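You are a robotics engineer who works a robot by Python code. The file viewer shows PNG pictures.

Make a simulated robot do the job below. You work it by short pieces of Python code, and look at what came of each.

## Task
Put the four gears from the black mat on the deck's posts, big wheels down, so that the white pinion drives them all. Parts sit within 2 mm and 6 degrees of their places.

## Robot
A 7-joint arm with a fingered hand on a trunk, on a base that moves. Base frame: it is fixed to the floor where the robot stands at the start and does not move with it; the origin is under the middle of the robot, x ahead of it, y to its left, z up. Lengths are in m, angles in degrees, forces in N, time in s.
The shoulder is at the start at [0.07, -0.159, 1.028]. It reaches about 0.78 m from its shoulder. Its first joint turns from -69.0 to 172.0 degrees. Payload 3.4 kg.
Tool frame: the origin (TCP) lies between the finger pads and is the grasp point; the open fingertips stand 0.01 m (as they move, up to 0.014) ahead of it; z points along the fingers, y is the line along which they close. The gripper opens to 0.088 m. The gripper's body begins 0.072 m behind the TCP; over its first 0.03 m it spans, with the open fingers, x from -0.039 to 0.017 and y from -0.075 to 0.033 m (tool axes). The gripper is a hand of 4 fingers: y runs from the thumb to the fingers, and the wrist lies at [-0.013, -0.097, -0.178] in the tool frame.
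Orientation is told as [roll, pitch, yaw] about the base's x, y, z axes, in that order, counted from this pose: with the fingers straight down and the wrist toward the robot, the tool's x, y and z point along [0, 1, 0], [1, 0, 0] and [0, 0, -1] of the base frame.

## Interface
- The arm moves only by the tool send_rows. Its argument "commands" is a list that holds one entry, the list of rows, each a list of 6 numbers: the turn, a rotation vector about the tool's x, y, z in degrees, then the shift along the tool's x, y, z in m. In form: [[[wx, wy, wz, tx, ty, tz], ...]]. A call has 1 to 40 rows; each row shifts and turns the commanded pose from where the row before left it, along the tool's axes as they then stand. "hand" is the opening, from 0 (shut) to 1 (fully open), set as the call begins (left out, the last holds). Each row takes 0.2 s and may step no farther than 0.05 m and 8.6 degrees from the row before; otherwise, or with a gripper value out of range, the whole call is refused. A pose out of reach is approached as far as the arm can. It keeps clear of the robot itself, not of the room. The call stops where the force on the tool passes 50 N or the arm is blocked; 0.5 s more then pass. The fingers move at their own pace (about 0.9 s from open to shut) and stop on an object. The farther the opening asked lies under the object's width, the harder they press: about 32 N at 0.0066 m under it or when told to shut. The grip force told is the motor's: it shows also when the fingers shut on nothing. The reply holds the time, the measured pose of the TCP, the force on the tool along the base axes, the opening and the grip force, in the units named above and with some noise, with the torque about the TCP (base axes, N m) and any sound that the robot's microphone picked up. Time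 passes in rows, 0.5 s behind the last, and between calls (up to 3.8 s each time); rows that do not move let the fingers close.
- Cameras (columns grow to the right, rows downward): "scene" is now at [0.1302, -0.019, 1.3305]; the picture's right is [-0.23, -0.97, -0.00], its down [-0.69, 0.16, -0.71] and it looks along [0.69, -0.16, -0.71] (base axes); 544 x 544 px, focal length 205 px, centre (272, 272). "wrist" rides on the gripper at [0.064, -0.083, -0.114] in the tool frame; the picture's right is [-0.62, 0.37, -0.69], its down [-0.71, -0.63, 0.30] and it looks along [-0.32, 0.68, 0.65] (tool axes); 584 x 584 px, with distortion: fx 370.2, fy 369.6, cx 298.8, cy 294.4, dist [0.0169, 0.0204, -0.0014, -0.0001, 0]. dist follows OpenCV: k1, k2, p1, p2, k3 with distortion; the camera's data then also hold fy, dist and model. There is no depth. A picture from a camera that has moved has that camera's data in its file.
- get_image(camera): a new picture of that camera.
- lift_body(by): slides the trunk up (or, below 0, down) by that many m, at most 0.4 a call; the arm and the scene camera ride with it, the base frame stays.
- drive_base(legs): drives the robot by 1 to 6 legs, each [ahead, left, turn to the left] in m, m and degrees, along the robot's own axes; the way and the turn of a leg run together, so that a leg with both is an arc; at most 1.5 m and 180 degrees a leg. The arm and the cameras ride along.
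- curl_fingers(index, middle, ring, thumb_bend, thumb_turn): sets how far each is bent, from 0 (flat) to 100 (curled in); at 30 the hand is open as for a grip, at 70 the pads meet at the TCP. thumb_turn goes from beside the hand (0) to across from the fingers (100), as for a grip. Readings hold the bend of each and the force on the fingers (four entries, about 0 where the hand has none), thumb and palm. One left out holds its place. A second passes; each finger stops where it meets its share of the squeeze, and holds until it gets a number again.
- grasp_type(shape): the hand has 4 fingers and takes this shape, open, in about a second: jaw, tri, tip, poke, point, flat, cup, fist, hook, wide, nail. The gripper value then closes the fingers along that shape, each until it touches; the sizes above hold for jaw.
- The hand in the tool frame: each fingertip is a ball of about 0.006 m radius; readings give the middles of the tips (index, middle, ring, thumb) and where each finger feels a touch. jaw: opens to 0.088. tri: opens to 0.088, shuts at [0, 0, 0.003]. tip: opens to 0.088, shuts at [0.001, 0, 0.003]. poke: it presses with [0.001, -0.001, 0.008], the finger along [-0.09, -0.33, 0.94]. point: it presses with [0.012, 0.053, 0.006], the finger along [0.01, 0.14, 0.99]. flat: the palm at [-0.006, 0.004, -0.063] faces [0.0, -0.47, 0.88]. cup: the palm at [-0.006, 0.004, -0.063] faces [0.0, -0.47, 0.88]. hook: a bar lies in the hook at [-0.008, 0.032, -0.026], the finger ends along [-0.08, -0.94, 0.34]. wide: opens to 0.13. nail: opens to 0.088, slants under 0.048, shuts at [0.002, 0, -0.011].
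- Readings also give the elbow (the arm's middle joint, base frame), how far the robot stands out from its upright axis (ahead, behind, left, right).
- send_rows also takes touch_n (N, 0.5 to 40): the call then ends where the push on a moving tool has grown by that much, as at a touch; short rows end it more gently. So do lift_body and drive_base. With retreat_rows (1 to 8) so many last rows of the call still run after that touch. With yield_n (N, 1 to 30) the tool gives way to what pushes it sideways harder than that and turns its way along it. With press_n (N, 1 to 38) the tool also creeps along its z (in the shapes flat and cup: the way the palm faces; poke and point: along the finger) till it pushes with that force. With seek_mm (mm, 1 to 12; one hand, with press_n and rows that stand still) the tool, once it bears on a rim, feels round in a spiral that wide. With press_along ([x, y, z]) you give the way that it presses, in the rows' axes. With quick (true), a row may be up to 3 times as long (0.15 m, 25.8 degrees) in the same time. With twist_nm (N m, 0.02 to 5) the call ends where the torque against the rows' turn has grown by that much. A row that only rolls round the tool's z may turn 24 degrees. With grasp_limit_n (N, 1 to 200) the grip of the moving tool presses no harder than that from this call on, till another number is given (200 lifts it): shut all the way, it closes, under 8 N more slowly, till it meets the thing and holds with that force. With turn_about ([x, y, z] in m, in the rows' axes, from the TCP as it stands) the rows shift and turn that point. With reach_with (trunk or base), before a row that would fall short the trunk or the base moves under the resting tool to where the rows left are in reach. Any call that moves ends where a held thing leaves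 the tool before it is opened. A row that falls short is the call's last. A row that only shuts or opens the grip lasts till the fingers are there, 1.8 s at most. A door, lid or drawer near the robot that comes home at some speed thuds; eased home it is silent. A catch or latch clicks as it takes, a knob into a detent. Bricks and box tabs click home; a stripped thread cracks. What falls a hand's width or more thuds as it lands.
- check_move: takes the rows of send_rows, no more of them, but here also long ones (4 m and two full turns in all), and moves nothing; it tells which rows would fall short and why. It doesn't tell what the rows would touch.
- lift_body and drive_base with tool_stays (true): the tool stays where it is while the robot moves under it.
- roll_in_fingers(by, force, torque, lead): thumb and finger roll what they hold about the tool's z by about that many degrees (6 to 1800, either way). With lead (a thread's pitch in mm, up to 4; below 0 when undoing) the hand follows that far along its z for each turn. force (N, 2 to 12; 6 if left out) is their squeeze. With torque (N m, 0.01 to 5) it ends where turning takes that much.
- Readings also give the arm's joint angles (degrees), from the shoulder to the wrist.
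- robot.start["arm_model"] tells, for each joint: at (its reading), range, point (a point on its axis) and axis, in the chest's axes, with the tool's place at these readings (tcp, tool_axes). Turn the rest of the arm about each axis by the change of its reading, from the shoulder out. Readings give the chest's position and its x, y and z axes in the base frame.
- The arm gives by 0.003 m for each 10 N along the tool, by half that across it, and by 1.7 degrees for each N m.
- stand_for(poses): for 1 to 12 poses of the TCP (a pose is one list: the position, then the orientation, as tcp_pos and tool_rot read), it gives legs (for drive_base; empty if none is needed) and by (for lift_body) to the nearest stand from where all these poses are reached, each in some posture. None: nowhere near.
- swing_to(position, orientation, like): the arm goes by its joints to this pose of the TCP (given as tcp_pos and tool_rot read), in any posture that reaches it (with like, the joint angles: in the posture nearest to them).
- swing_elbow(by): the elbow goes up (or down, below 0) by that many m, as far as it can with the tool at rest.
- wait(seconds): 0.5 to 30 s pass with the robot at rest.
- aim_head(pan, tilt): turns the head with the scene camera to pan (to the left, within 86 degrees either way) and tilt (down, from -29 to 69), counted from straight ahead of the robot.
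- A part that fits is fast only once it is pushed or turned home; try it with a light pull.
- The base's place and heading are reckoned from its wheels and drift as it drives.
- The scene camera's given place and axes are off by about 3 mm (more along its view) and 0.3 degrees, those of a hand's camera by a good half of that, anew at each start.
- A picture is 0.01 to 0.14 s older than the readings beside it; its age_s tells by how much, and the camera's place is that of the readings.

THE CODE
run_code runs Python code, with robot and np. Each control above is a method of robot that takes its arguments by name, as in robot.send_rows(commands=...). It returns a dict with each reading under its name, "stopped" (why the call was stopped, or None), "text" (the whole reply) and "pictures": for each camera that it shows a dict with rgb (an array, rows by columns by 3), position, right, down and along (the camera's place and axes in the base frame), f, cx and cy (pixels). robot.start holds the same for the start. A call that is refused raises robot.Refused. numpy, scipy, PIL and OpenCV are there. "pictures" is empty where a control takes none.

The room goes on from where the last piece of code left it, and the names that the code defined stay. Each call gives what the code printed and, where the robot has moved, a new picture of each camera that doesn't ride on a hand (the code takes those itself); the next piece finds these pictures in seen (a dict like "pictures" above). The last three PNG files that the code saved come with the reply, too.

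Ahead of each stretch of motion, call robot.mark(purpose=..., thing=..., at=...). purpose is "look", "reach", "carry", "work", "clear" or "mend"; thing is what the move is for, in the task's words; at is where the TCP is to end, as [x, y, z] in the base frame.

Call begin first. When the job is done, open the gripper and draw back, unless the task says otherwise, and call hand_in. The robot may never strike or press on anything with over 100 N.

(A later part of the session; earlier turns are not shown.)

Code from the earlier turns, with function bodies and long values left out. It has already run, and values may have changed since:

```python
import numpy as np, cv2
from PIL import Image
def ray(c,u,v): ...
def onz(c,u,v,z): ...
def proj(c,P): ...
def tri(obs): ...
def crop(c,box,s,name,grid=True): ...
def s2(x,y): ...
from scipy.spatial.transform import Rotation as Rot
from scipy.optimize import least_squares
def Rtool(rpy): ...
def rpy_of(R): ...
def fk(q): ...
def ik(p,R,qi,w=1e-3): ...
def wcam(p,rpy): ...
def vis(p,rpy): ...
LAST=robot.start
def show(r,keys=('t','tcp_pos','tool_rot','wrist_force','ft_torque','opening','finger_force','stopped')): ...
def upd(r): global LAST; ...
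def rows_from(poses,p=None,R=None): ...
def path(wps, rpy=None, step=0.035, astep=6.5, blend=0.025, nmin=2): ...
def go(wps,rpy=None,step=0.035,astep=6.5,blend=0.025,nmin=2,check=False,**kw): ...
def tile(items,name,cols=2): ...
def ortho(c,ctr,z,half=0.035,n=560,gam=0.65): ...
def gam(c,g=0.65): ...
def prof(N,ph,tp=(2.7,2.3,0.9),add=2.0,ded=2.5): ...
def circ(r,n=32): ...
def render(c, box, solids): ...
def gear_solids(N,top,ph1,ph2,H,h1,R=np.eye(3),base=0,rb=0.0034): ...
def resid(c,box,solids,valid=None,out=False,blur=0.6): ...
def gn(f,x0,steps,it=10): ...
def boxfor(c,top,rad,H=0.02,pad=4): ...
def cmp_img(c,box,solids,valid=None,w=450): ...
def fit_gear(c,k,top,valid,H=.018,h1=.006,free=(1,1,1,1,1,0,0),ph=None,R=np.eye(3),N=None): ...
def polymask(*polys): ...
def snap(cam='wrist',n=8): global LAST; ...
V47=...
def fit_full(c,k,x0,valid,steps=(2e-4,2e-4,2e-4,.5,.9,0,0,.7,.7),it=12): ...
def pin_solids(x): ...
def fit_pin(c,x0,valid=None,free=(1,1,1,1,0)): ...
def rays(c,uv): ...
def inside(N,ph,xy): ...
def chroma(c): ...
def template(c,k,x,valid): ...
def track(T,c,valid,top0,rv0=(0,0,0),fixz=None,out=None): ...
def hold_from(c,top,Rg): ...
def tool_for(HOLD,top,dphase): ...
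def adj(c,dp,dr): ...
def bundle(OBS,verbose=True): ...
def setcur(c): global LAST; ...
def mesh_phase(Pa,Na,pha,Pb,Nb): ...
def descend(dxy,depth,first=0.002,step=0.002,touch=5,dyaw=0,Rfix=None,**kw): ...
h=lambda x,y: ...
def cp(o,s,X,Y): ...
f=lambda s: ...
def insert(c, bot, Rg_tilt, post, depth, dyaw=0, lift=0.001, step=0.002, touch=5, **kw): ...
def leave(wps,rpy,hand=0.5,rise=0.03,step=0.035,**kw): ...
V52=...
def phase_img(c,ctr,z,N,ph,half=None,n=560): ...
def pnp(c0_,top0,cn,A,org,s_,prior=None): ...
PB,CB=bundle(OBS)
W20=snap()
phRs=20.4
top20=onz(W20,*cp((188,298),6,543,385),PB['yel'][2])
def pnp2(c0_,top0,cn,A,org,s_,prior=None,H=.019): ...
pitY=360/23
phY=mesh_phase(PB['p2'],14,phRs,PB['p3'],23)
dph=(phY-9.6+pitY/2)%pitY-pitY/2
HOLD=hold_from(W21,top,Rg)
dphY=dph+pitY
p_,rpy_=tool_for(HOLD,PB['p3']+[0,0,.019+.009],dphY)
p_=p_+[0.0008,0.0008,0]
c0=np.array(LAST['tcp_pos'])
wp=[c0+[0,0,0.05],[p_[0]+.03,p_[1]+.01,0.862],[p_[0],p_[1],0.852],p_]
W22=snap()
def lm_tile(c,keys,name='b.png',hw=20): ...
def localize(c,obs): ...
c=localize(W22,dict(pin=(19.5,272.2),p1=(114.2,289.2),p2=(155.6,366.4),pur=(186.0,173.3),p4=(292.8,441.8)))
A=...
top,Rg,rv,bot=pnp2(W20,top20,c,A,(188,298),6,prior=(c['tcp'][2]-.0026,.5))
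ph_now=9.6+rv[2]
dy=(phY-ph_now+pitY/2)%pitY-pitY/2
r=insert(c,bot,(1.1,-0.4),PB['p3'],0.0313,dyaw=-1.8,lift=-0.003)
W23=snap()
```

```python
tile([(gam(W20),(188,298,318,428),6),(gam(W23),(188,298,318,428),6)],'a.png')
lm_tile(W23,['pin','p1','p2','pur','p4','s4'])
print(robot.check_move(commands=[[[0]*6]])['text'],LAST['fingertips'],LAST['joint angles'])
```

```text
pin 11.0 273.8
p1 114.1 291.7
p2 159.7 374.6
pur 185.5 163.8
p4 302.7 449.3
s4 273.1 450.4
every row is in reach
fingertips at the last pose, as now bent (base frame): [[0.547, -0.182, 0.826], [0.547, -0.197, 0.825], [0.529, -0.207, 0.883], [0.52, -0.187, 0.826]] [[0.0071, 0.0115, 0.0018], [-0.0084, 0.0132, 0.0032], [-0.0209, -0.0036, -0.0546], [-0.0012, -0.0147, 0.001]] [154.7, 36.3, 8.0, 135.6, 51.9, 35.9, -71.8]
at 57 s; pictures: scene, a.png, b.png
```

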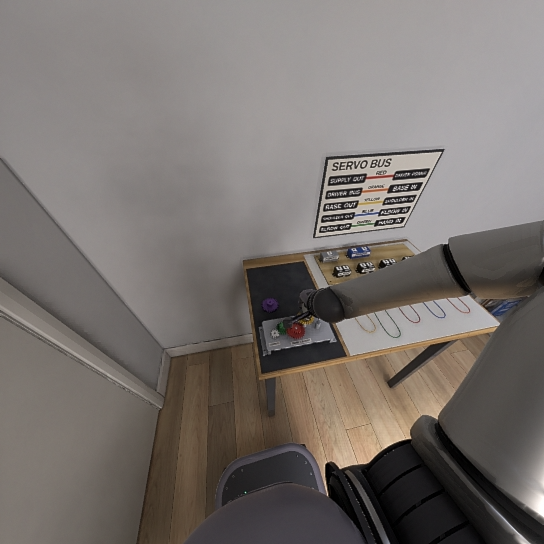

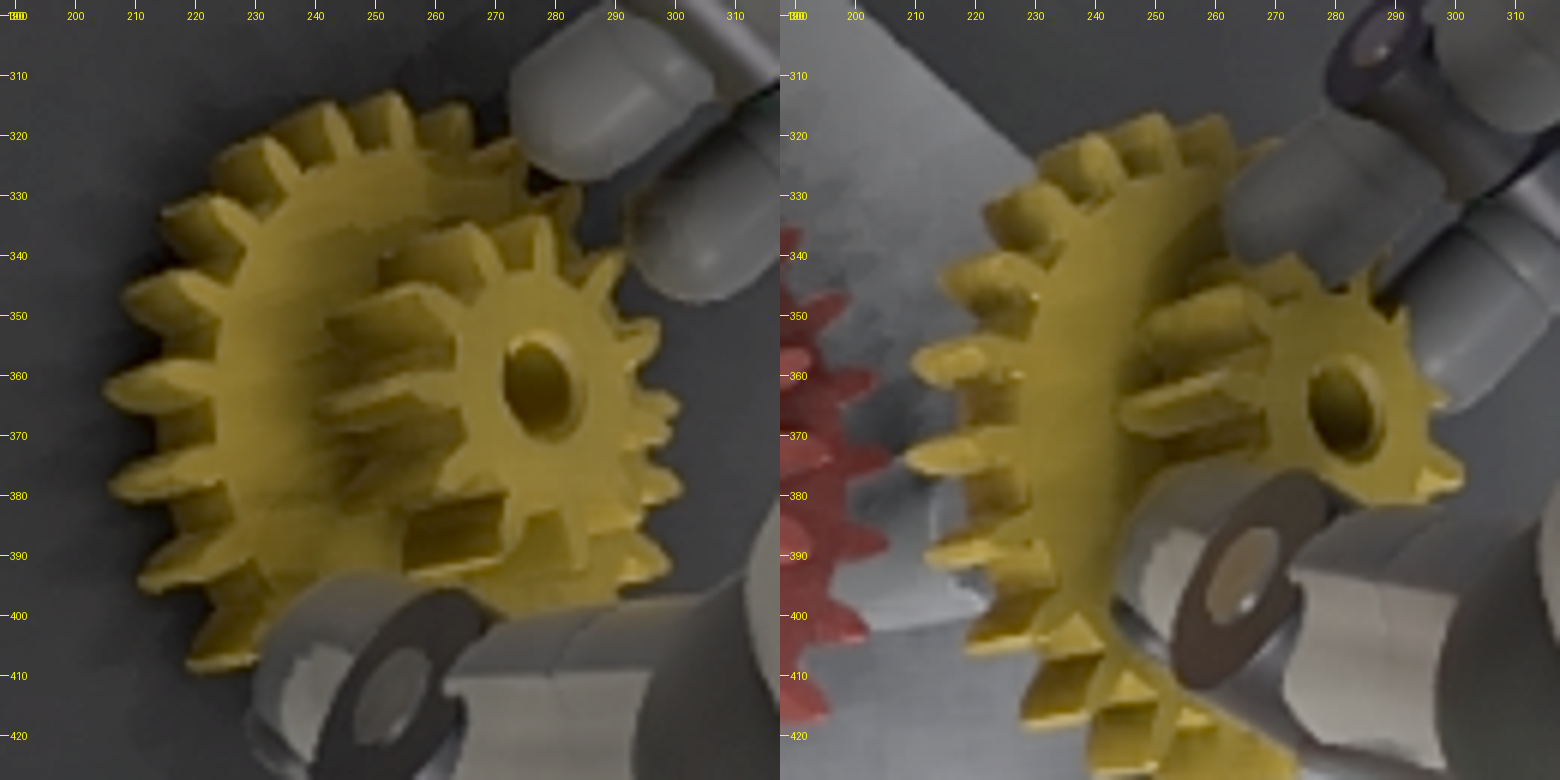

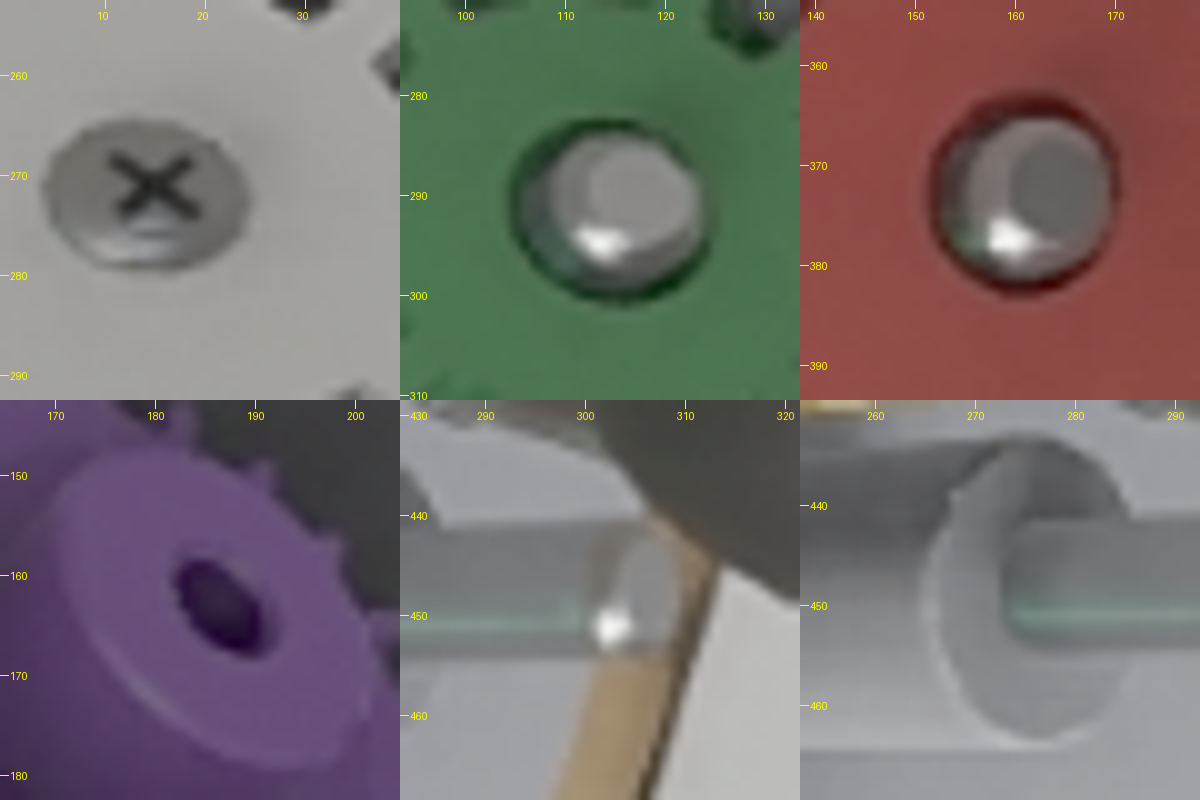

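```python
c=localize(W23,dict(pin=(14.2,271.9),p1=(117.0,289.5),p2=(164.0,372.7),pur=(187.0,163.0),p4=(306.2,447.0),s4=(275.6,448.2)));print(c['tcp'])
A=[((543,385),(566,409),0),((410,383),(432,374),.5),((418,284),(459,287),.5),((103,392),(124,457),19),((108,489),(143,554),19),((137,583),(182,649),19),((186,667),(238,724),19),((121,297),(129,362),19),((267,137),(263,183),12.5),((328,101),(320,136),12.5),((397,90),(380,112),12.5),((213,197),(221,253),12.5),((463,103),(441,116),12.5)]
pnp2(W20,top20,c,A,(188,298),6)
top,Rg,rv,bot=pnp2(W20,top20,c,A,(188,298),6,prior=(PB['p3'][2]+.019,.5));print('post',PB['p3'],'offset',((PB['p3']-bot)*1000).round(1))
ph_now=9.6+rv[2];dy=(phY-ph_now+pitY/2)%pitY-pitY/2;print(dy)
```

```text
loc [-1.24  0.42 -1.36  0.02 -0.13 -0.11] res px [ 0.3  0.   0.3  0.3 -0.7 -0.2 -0.  -0.4 -0.3  0.1  0.5  0.2]
[ 0.53563717 -0.18653892  0.8281091 ]
[537.3, -190.7, 825.4, 1.3, 1.5, 20.4, 2.2] rms 0.38 bottom [ 536.9 -190.2  806.4] tool [-3.9  2.2  2.7]
[537.2, -190.5, 825.7, 1.1, 1.5, 20.3, 2.3] rms 0.38 bottom [ 536.7 -190.2  806.7] tool [-3.7  2.   2.5]
post [ 0.53433121 -0.18979874  0.80687206] offset [-2.4  0.4  0.2]
-1.5150545263708883
at 57 s; pictures: none, as the robot has not moved
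```

```python
r=insert(c,bot,(0.7,0.8),PB['p3'],0.022,dyaw=-1.4,lift=0.001)
W24=snap();crop(gam(W24),(130,280,350,470),6,'a.png')
```

```text
{'t': 60.3, 'tcp_pos': [0.5331, -0.1869, 0.808], 'tool_rot': [-1.3, -1.0, -8.1], 'wrist_force': [-0.9, 3.1, 1.7], 'ft_torque': [0.03, 0.02, 0.05], 'opening': 0.0152, 'finger_force': 15.8, 'stopped': "stopped in row 14: the force on the tool changed by as much as was asked; the commanded pose now lies on the row's line, as far along as the tool got"}
{'finger forces': [10.1, 17.6, 0.0, 0.1, 18.1, 0.0], 'touch': [[0.0052, 0.0108, 0.0034], [-0.0059, 0.0098, 0.0048], None, [-0.001, -0.012, 0.0016]]}
[]
settled [ 0.5325 -0.186   0.8085] [-1.25 -0.98 -8.16] sd [0. 0. 0.]
at 60 s; pictures: scene, a.png
```

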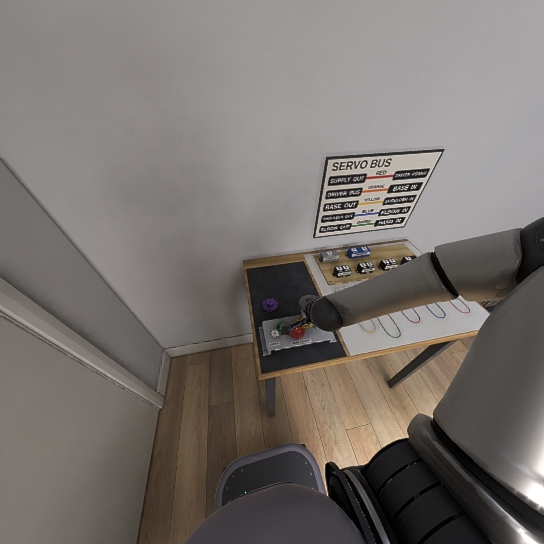

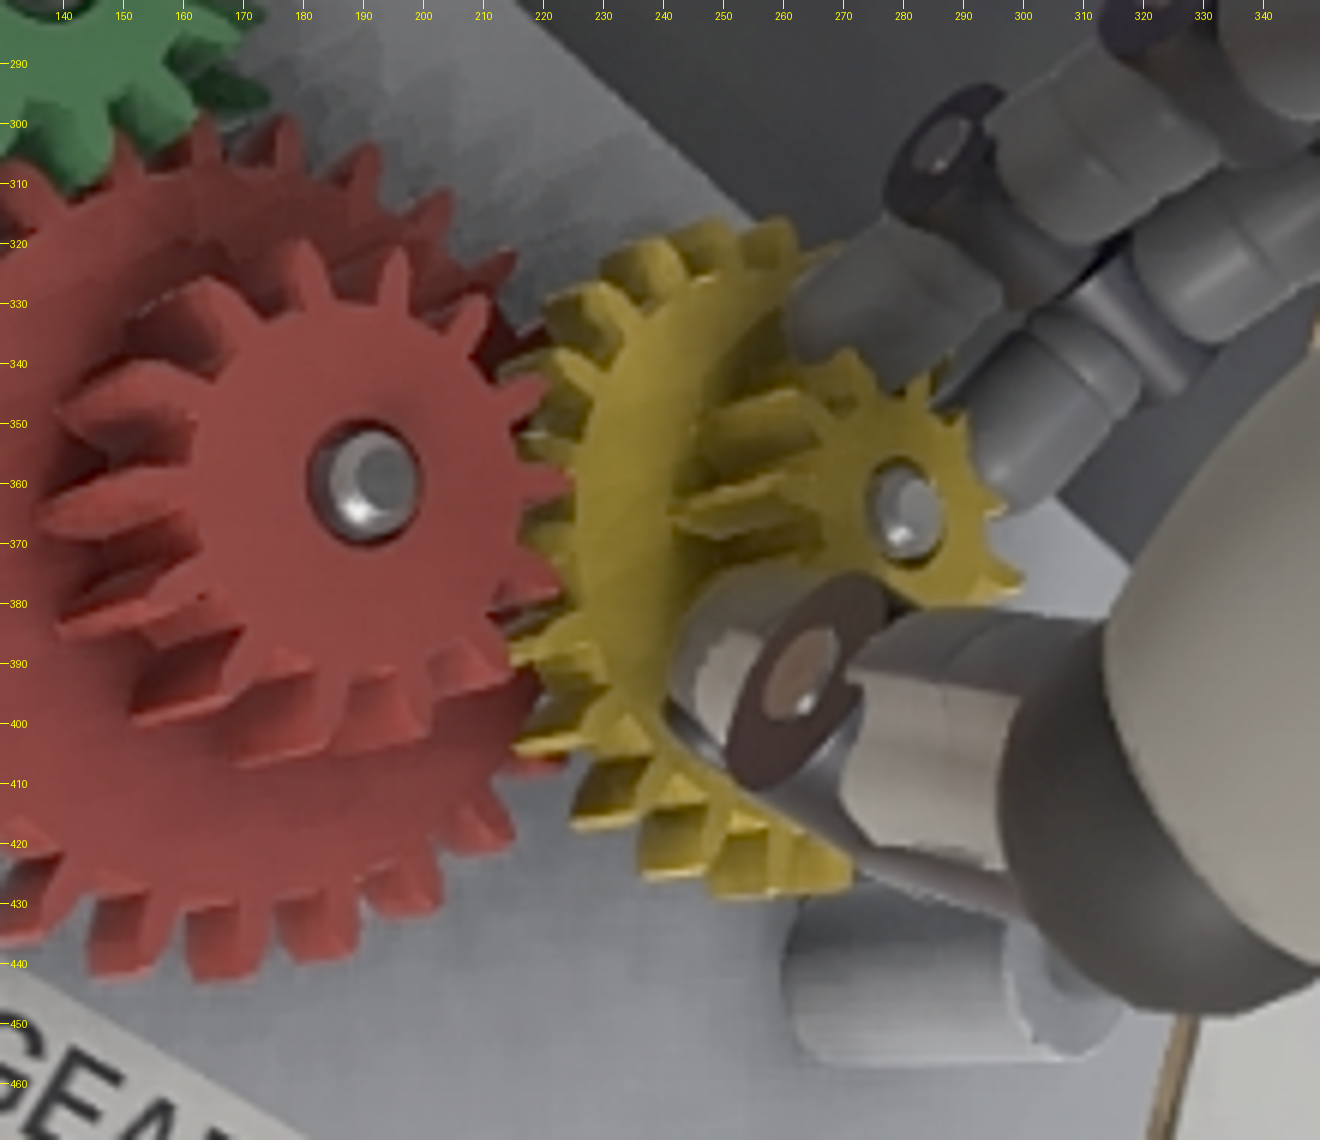

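```python
yawP=-15;GPp=np.array([-0.002,0.003,-0.0003])
pre=PB['pur']-Rtool([0,0,yawP])@GPp+[0,0,0.024]
robot.mark(purpose='clear',thing='yellow gear',at=[0.55,-0.175,0.856])
r=leave([[0.552,-0.174,0.857]],[0,0,-11],hand=0.42,rise=0.022)
W25=snap()
robot.mark(purpose='reach',thing='purple gear',at=list(pre-[0,0,.024]))
wp=[[pre[0]-.012,pre[1]-.008,0.83],pre];go(wp,[0,0,yawP],check=True)
r=go(wp,[0,0,yawP],step=0.035,hand=0.5)
W26=snap();Image.fromarray(gam(W25)['rgb']).resize((1168,1168),Image.BICUBIC).save('w.png');crop(gam(W26),(160,280,340,460),6,'a.png');print(proj(W26,PB['pur']),LAST['joint angles'])
```

```text
every row is in reach
{'t': 62.8, 'tcp_pos': [0.5532, -0.1756, 0.8548], 'tool_rot': [-0.2, -0.1, -11.2], 'wrist_force': [-1.2, 0.4, -0.1], 'ft_torque': [0.03, -0.03, -0.02], 'opening': 0.039, 'finger_force': 0.0, 'stopped': None}
settled [ 0.5536 -0.1739  0.8555] [ -0.17   0.02 -11.19] sd [0. 0. 0.]
every row is in reach
fingertips at the last pose, as now bent (base frame): [[0.675, -0.106, 0.783], [0.671, -0.122, 0.783], [0.638, -0.127, 0.833], [0.624, -0.101, 0.784]]
{'t': 64.6, 'tcp_pos': [0.6501, -0.1062, 0.7863], 'tool_rot': [0.0, 0.3, -14.8], 'wrist_force': [0.7, -0.6, -0.2], 'ft_torque': [-0.03, 0.0, 0.03], 'opening': 0.043, 'finger_force': 0.0, 'stopped': None}
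settled [ 0.6481 -0.1055  0.7865] [  0.     0.36 -14.86] sd [0. 0. 0.]
[[251.09715584 367.30904997]] [129.7, 13.7, 22.9, 105.3, 70.1, 34.8, -67.2]
at 65 s; pictures: scene, w.png, a.png
```

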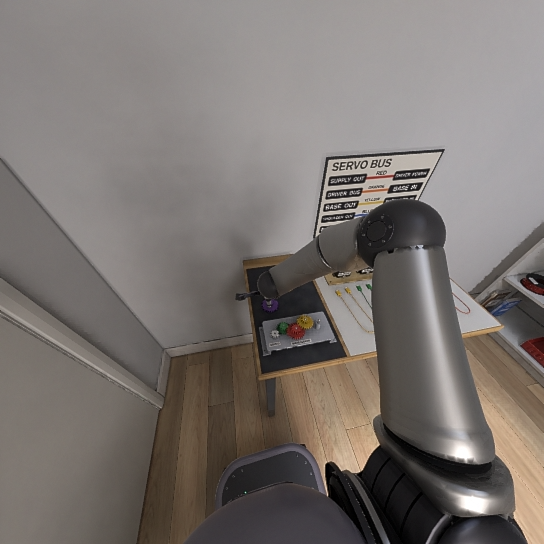

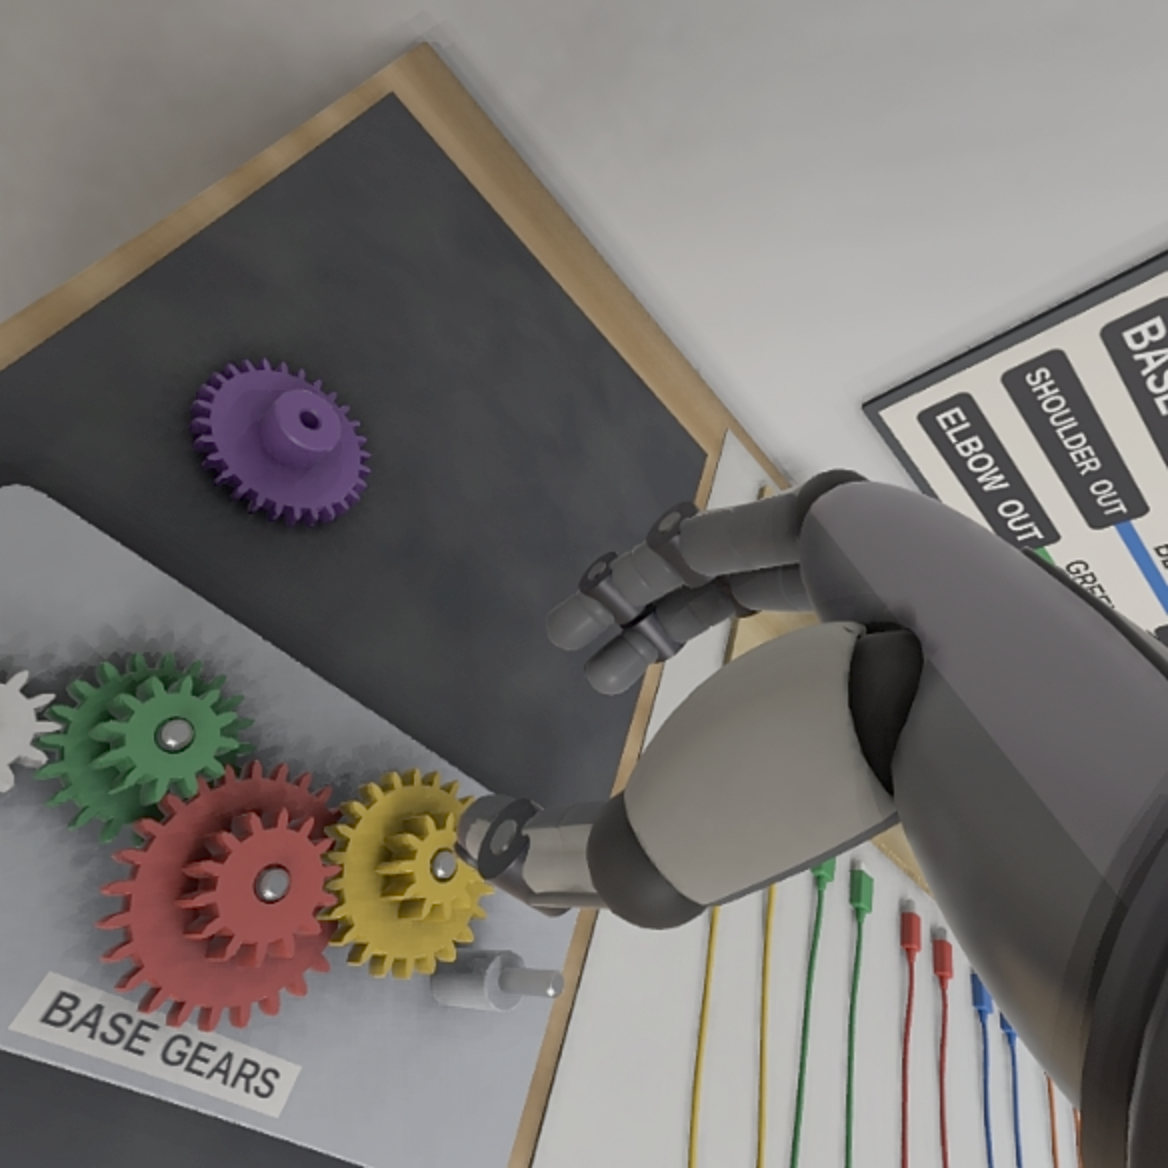

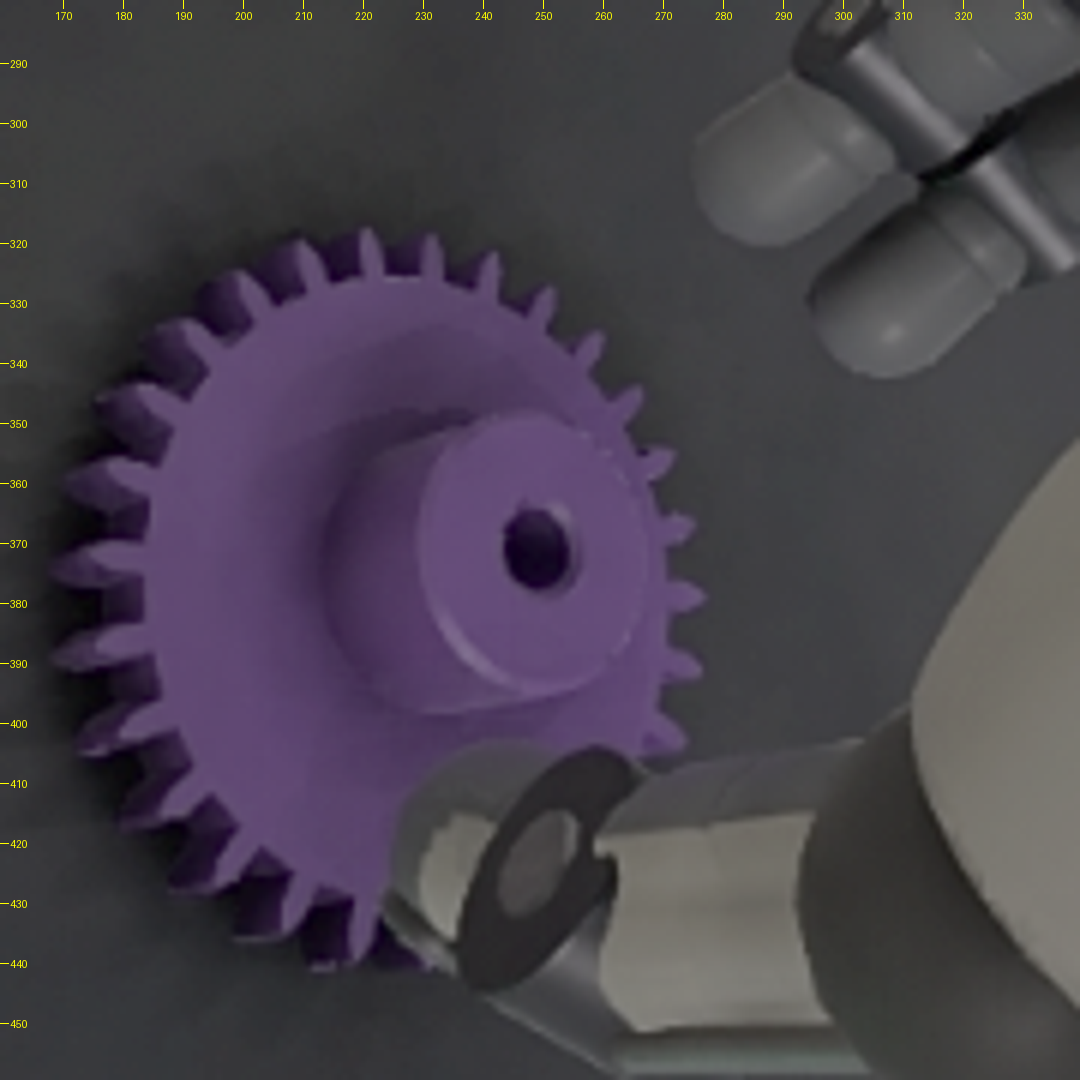

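```python
c25=localize(W25,dict(p1=h(177.5,733),p2=h(275.5,882.5),p3=h(446,863),p4=h(557,983),pur=h(310,418.5)))
c=localize(W26,dict(pur=(249.7,370.1)));print(c['tcp'])
x,e,im=fit_gear(c,'pur',PB['pur'],V52,H=.022,h1=.007);print(x.round(4).tolist(),e);xpu=x
tile([phase_img(c,PB['pur'],PB['pur'][2]-.015,28,x[3]),phase_img(c25,PB['p3'],PB['p3'][2]-.001,11,12+2.3-1.4)],'b.png')
setcur(c);tgt=PB['pur']-Rtool([0,0,yawP])@GPp;print(tgt)
r=go([tgt+[0,0,.012],tgt],[0,0,yawP],step=0.008,hand=0.37)
W27=snap();crop(gam(W27),(180,290,340,450),6,'a.png');print(proj(W27,PB['pur']),LAST['fingertips'])
```

```text
loc [ 0.26 -0.83  0.21  0.07 -0.02 -0.06] res px [ 0.3 -0.6  0.1  0.4 -0.1  0.2 -0.2 -0.  -0.2 -0. ]
loc [ 1.16  0.06  0.51 -0.01 -0.03  0.02] res px [ 0. -0.]
[ 0.64939445 -0.10545706  0.78704134]
[0.6521, -0.1094, 0.7613, 8.3049, 0.0, 0.022, 0.007] 70.66480718599026
[ 0.64996994 -0.10653299  0.76131222]
{'t': 65.9, 'tcp_pos': [0.65, -0.1087, 0.7603], 'tool_rot': [0.1, -0.2, -14.9], 'wrist_force': [0.3, 2.1, 0.4], 'ft_torque': [0.03, 0.02, 0.0], 'opening': 0.0335, 'finger_force': 0.1, 'stopped': None}
settled [ 0.6497 -0.1085  0.7602] [  0.19  -0.   -14.94] sd [0. 0. 0.]
[[283.04546671 356.7742036 ]] [[0.0065, 0.0215, 0.0034], [-0.0063, 0.0217, 0.0035], [-0.0208, -0.006, -0.0454], [0.0002, -0.0224, 0.0019]]
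at 66 s; pictures: scene, b.png, a.png
```

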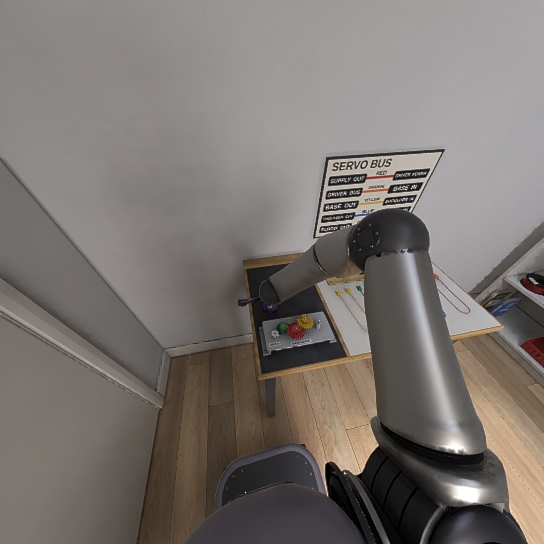

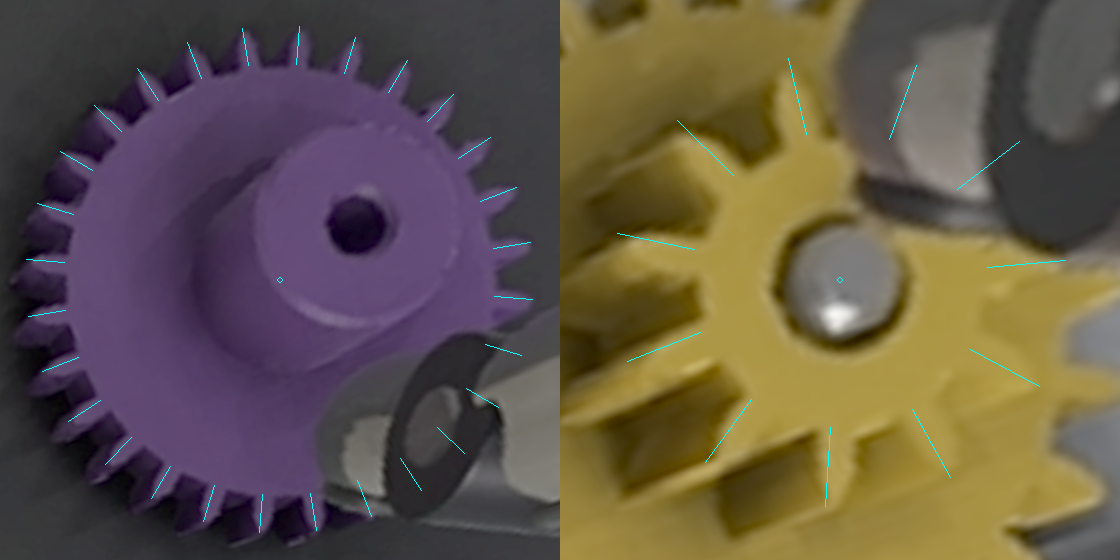

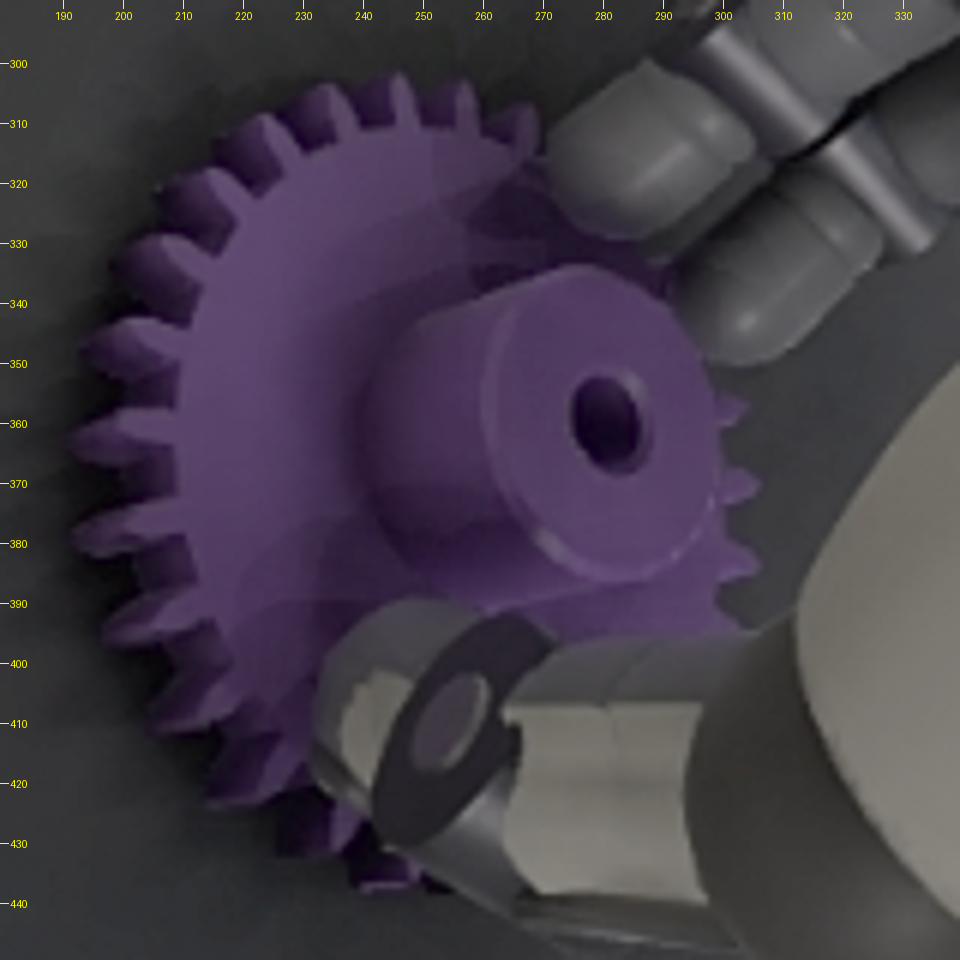

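```python
phYs=14.7
r=upd(robot.send_rows(commands=[[[0]*6]*7],hand=0));show(r,('t','tcp_pos','wrist_force','opening','finger_force','finger forces','fingertips','touch','stopped'))
W28=snap();tile([(gam(W27),(183,293,313,428),6),(gam(W28),(183,293,313,428),6)],'a.png')
```

```text
{'t': 68.7, 'tcp_pos': [0.6505, -0.1086, 0.7603], 'wrist_force': [0.6, 0.0, 0.2], 'opening': 0.0142, 'finger_force': 10.4, 'finger forces': [5.0, 5.3, 0.0, 0.0, 9.1, 0.1], 'fingertips': [[0.0076, 0.0115, 0.0028], [-0.0068, 0.0108, 0.003], [-0.0209, -0.0052, -0.0537], [0.0004, -0.0154, 0.0011]], 'touch': [[0.0049, 0.0086, 0.0027], [-0.0046, 0.0077, 0.0036], None, [0.0, -0.01, 0.0016]], 'stopped': None}
settled [ 0.6502 -0.1085  0.7602] [  0.21  -0.05 -14.92] sd [0. 0. 0.]
at 69 s; pictures: scene, a.png
```

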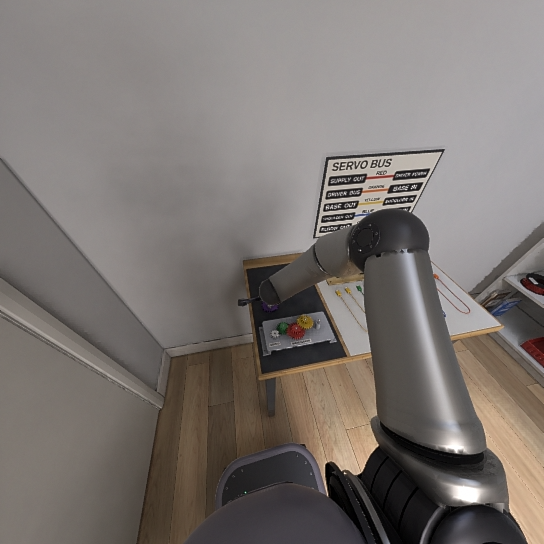

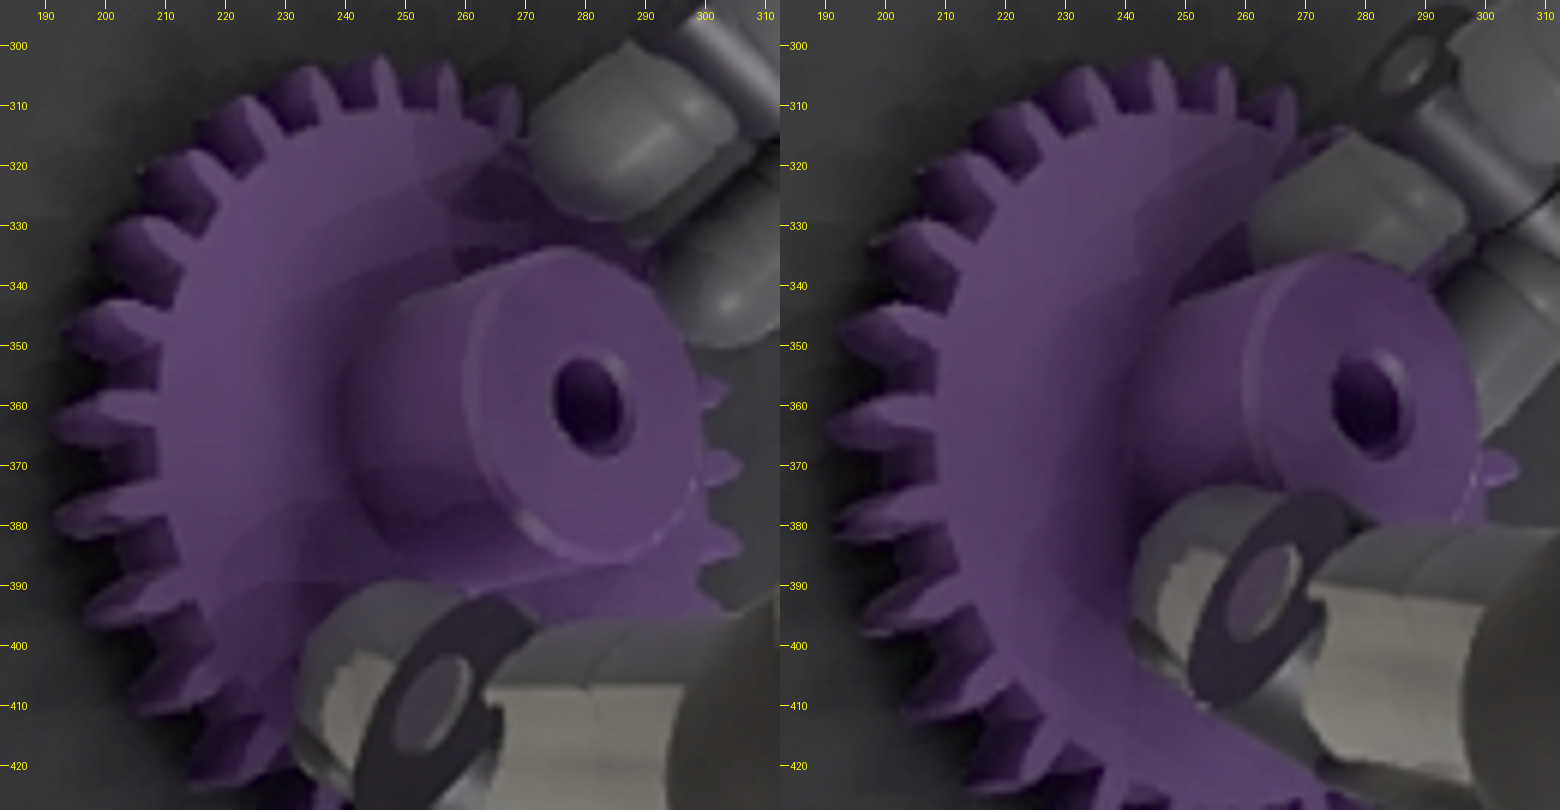

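```python
org=(183,293)
top27=onz(W27,*cp(org,6,593,402),0.7613)
Vp=V47.copy();Vp[:350,268:]=False;Vp[388:,230:]=False
x,e,im=fit_gear(W27,'pur',top27,Vp,H=.022,h1=.007);print(top27.round(4),x.round(4).tolist())
top28=onz(W28,*cp(org,6,591,406),0.7613);HOLD=hold_from(W28,top28,Rot.from_euler('z',0.2,degrees=True).as_matrix());print(HOLD['p'])
pitP=360/28;ph27=8.2;phP=mesh_phase(PB['p3'],11,phYs,PB['p4'],28);dph=(phP-ph27+pitP/2)%pitP-pitP/2;print(phP,dph)
p_,rpy_=tool_for(HOLD,PB['p4']+[0,0,.022+.007],dph);print(p_,rpy_)
c0=np.array(LAST['tcp_pos']);wp=[c0+[0,0,0.075],[p_[0]+.035,p_[1]+.03,0.872],[p_[0],p_[1],0.865],p_]
rows=rows_from(path(wp,rpy_,step=0.028))+[[0]*6]*2
ck=robot.check_move(commands=[rows])['text'];print(ck)
assert ck.startswith('every row')
robot.mark(purpose='carry',thing='purple gear',at=list(p_-[0,0,.027]))
r=upd(robot.send_rows(commands=[rows]));show(r);show(r,('finger forces','fingertips','touch','joint angles'))
W29=snap();tile([(gam(W27),(183,293,313,428),6),(gam(W29),(183,293,313,428),6)],'a.png');Image.fromarray(gam(W29)['rgb']).resize((1168,1168),Image.BICUBIC).save('w.png')
lm_tile(W29,['pin','p1','p2','p3','s4'])
```

```text
[ 0.651  -0.109   0.7613] [0.6507, -0.1087, 0.7613, 7.7591, 0.0, 0.022, 0.007]
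[-9.06845827e-05  1.04291581e-03 -1.05883317e-03]
11.508743358063388 3.3087433580633885
[ 0.51846693 -0.22590343  0.8427203 ] [  0.20777809  -0.05019362 -11.81209262]
every row is in reach
fingertips at the last pose, as now bent (base frame): [[0.53, -0.221, 0.84], [0.526, -0.235, 0.84], [0.508, -0.245, 0.897], [0.503, -0.222, 0.841]]
{'t': 71.8, 'tcp_pos': [0.5179, -0.2277, 0.8443], 'tool_rot': [0.0, -0.2, -12.3], 'wrist_force': [0.1, 0.3, -0.8], 'ft_torque': [0.02, -0.01, -0.02], 'opening': 0.0143, 'finger_force': 10.9, 'stopped': None}
{'finger forces': [5.7, 5.2, 0.0, 0.0, 10.2, 0.0], 'fingertips': [[0.0076, 0.0115, 0.0028], [-0.0068, 0.0108, 0.003], [-0.0214, -0.0034, -0.0549], [0.0014, -0.0143, 0.0016]], 'touch': [[0.0061, 0.0091, 0.0032], [-0.0048, 0.0078, 0.0022], None, [0.0011, -0.0095, 0.002]], 'joint angles': [166.1, 40.3, -2.2, 138.8, 55.5, 35.4, -76.6]}
settled [ 0.517 -0.226  0.844] [ -0.09  -0.17 -12.26] sd [0. 0. 0.]
pin -93.9 204.8
p1 27.1 223.1
p2 81.8 301.2
p3 178.6 306.7
s4 214.8 376.6
at 72 s; pictures: scene, a.png, w.png, b.png
```

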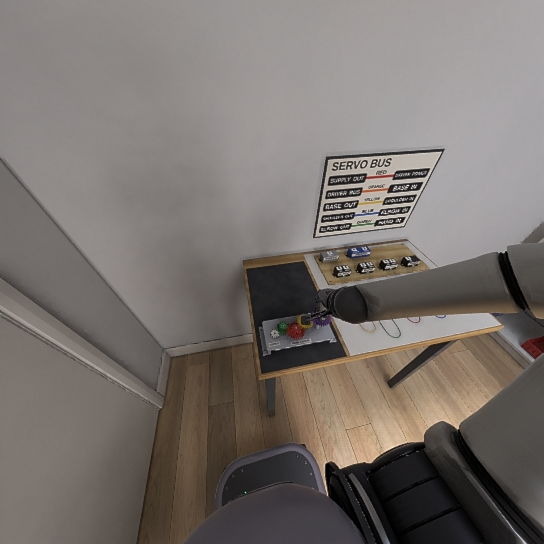

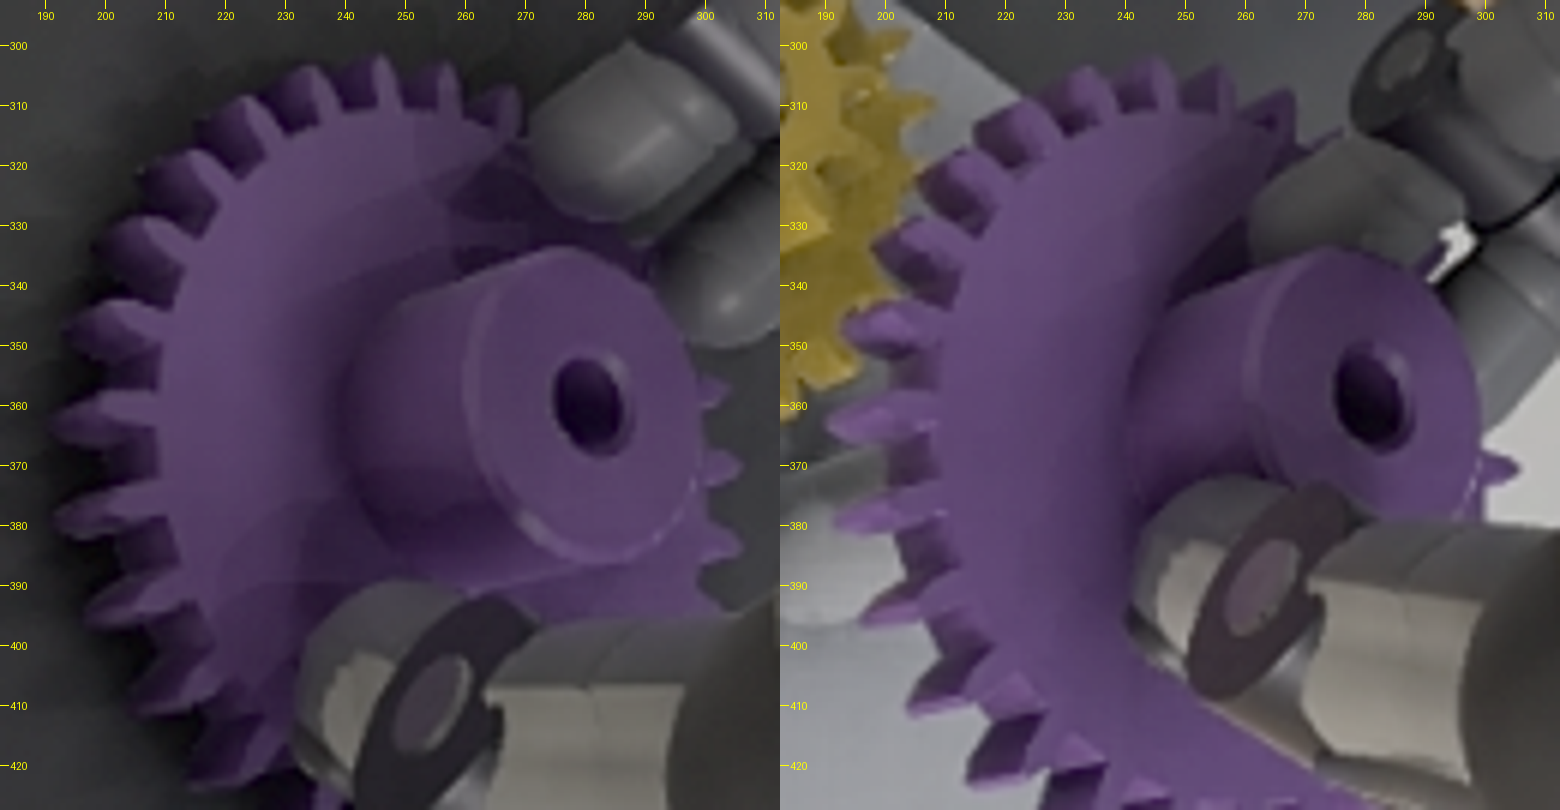

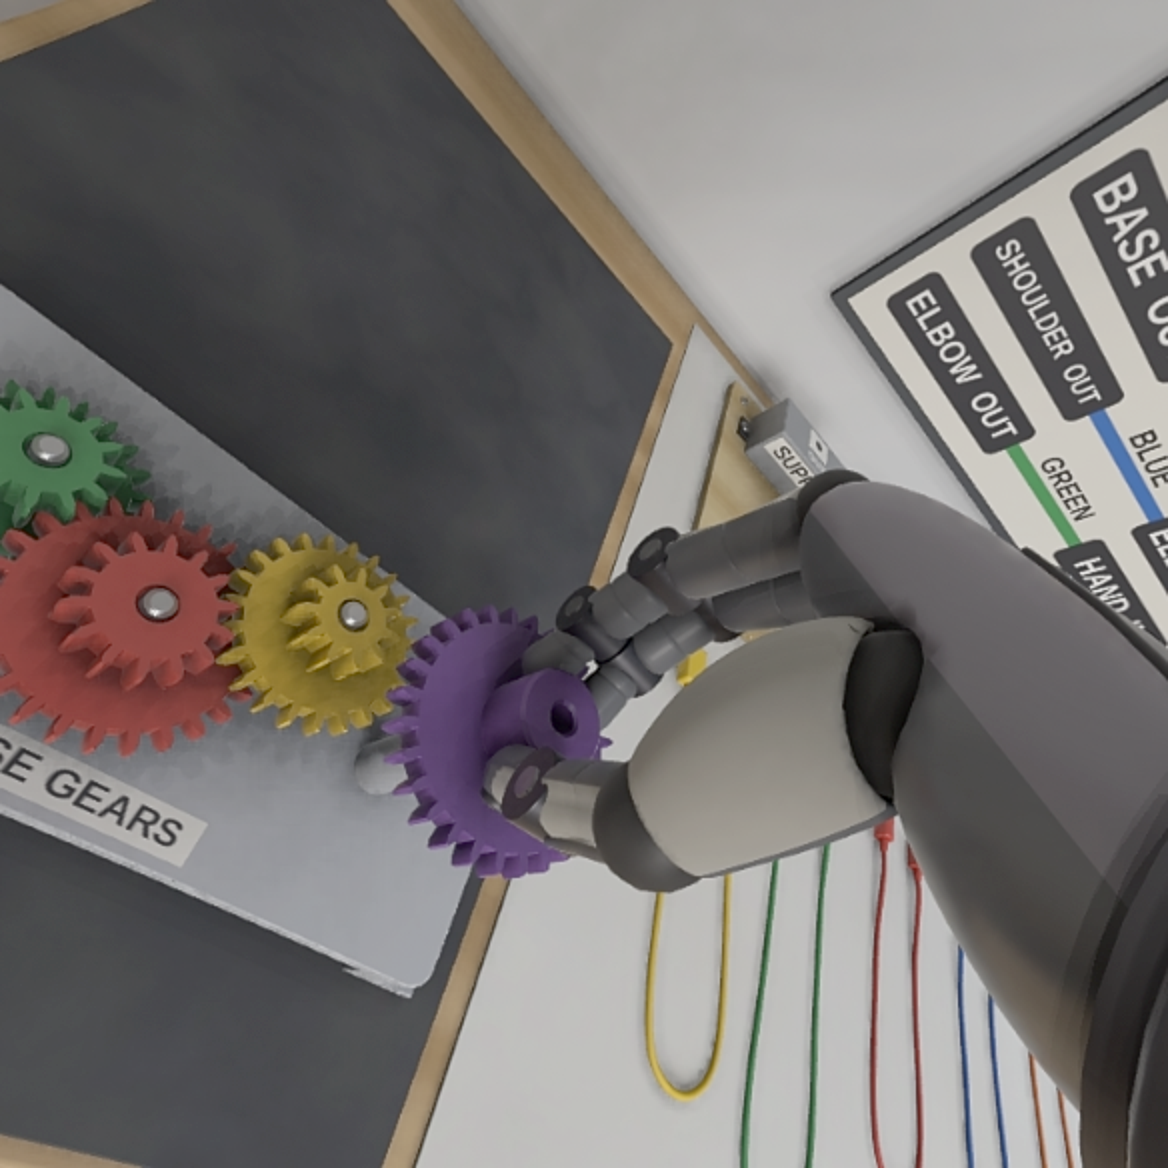

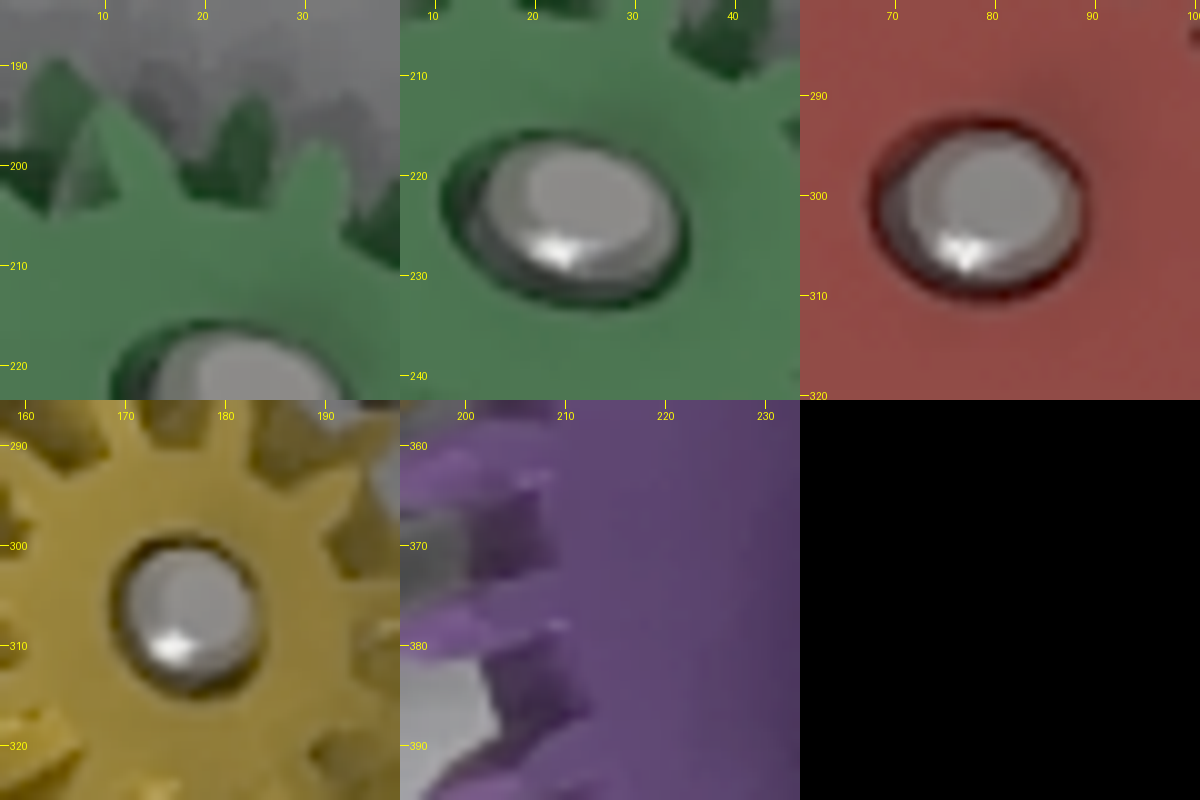

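```python
c=localize(W29,dict(p1=(25.5,222.6),p2=(80.7,300.4),p3=(177.6,305.9)));print(c['tcp'])
A=[((593,402),(594,396),0),((47,423),(46,421),22),((53,524),(54,522),22),((84,620),(81,621),22),((128,708),(126,709),22),((187,780),(185,779),22),((380,54),(378,54),15.5),((445,61),(441,63),15.5),((313,65),(310,65),15.5),((246,96),(246,96),15.5),((513,86),(511,89),15.5),((743,467),(741,468),15.5),((565,247),(565,247),0)]
top,Rg,rv,bot=pnp2(W27,top27,c,A,org,6,prior=(c['tcp'][2]+.001,.5),H=.022);print('post',PB['p4'],'offset',((PB['p4']-bot)*1000).round(1))
ph_now=8.0+rv[2];dy=(phP-ph_now+pitP/2)%pitP-pitP/2;print(dy)
tile([phase_img(c,top,top[2]-.015,28,ph_now),phase_img(c,PB['p3'],PB['p3'][2]-.001,11,phYs)],'a.png')
def cmd_pose():
    # commanded TCP from check_move's rounded fingertips, dithered (nothing moves)
    import re,json
    R_=Rtool(LAST['tool_rot']);E=[]
    for k in range(5):
        d=np.full(3,k*0.0002);t=robot.check_move(commands=[[[0,0,0,*(R_.T@d)]]])['text']
        T=np.array(json.loads(t[t.index('[['):t.index(']]')+2]));E.append((T-np.array(LAST['fingertips'])@R_.T)[[0,1,3]].mean(0)-d)
    return np.mean(E,0)
print('cmd',cmd_pose().round(4),'cam',W29['tcp'].round(4),'read',r['tcp_pos'])
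```

```text
loc [-0.12 -0.44  0.13  0.01 -0.02 -0.08] res px [ 0.2 -0.2 -0.2  0.1 -0.   0.1]
[ 0.51686065 -0.22646333  0.84418054]
[518.3, -226.7, 845.3, -0.2, 0.6, 2.3, 1.9] rms 0.23 bottom [ 518.  -226.8  823.3] tool [ 0.1  1.4 -1.1]
post [ 0.5194675  -0.22620925  0.81477971] offset [ 1.4  0.6 -8.6]
1.1739202978247114
cmd [ 0.5174 -0.2259  0.8428] cam [ 0.517 -0.226  0.844] read [0.5179, -0.2277, 0.8443]
at 72 s; pictures: scene, a.png
```

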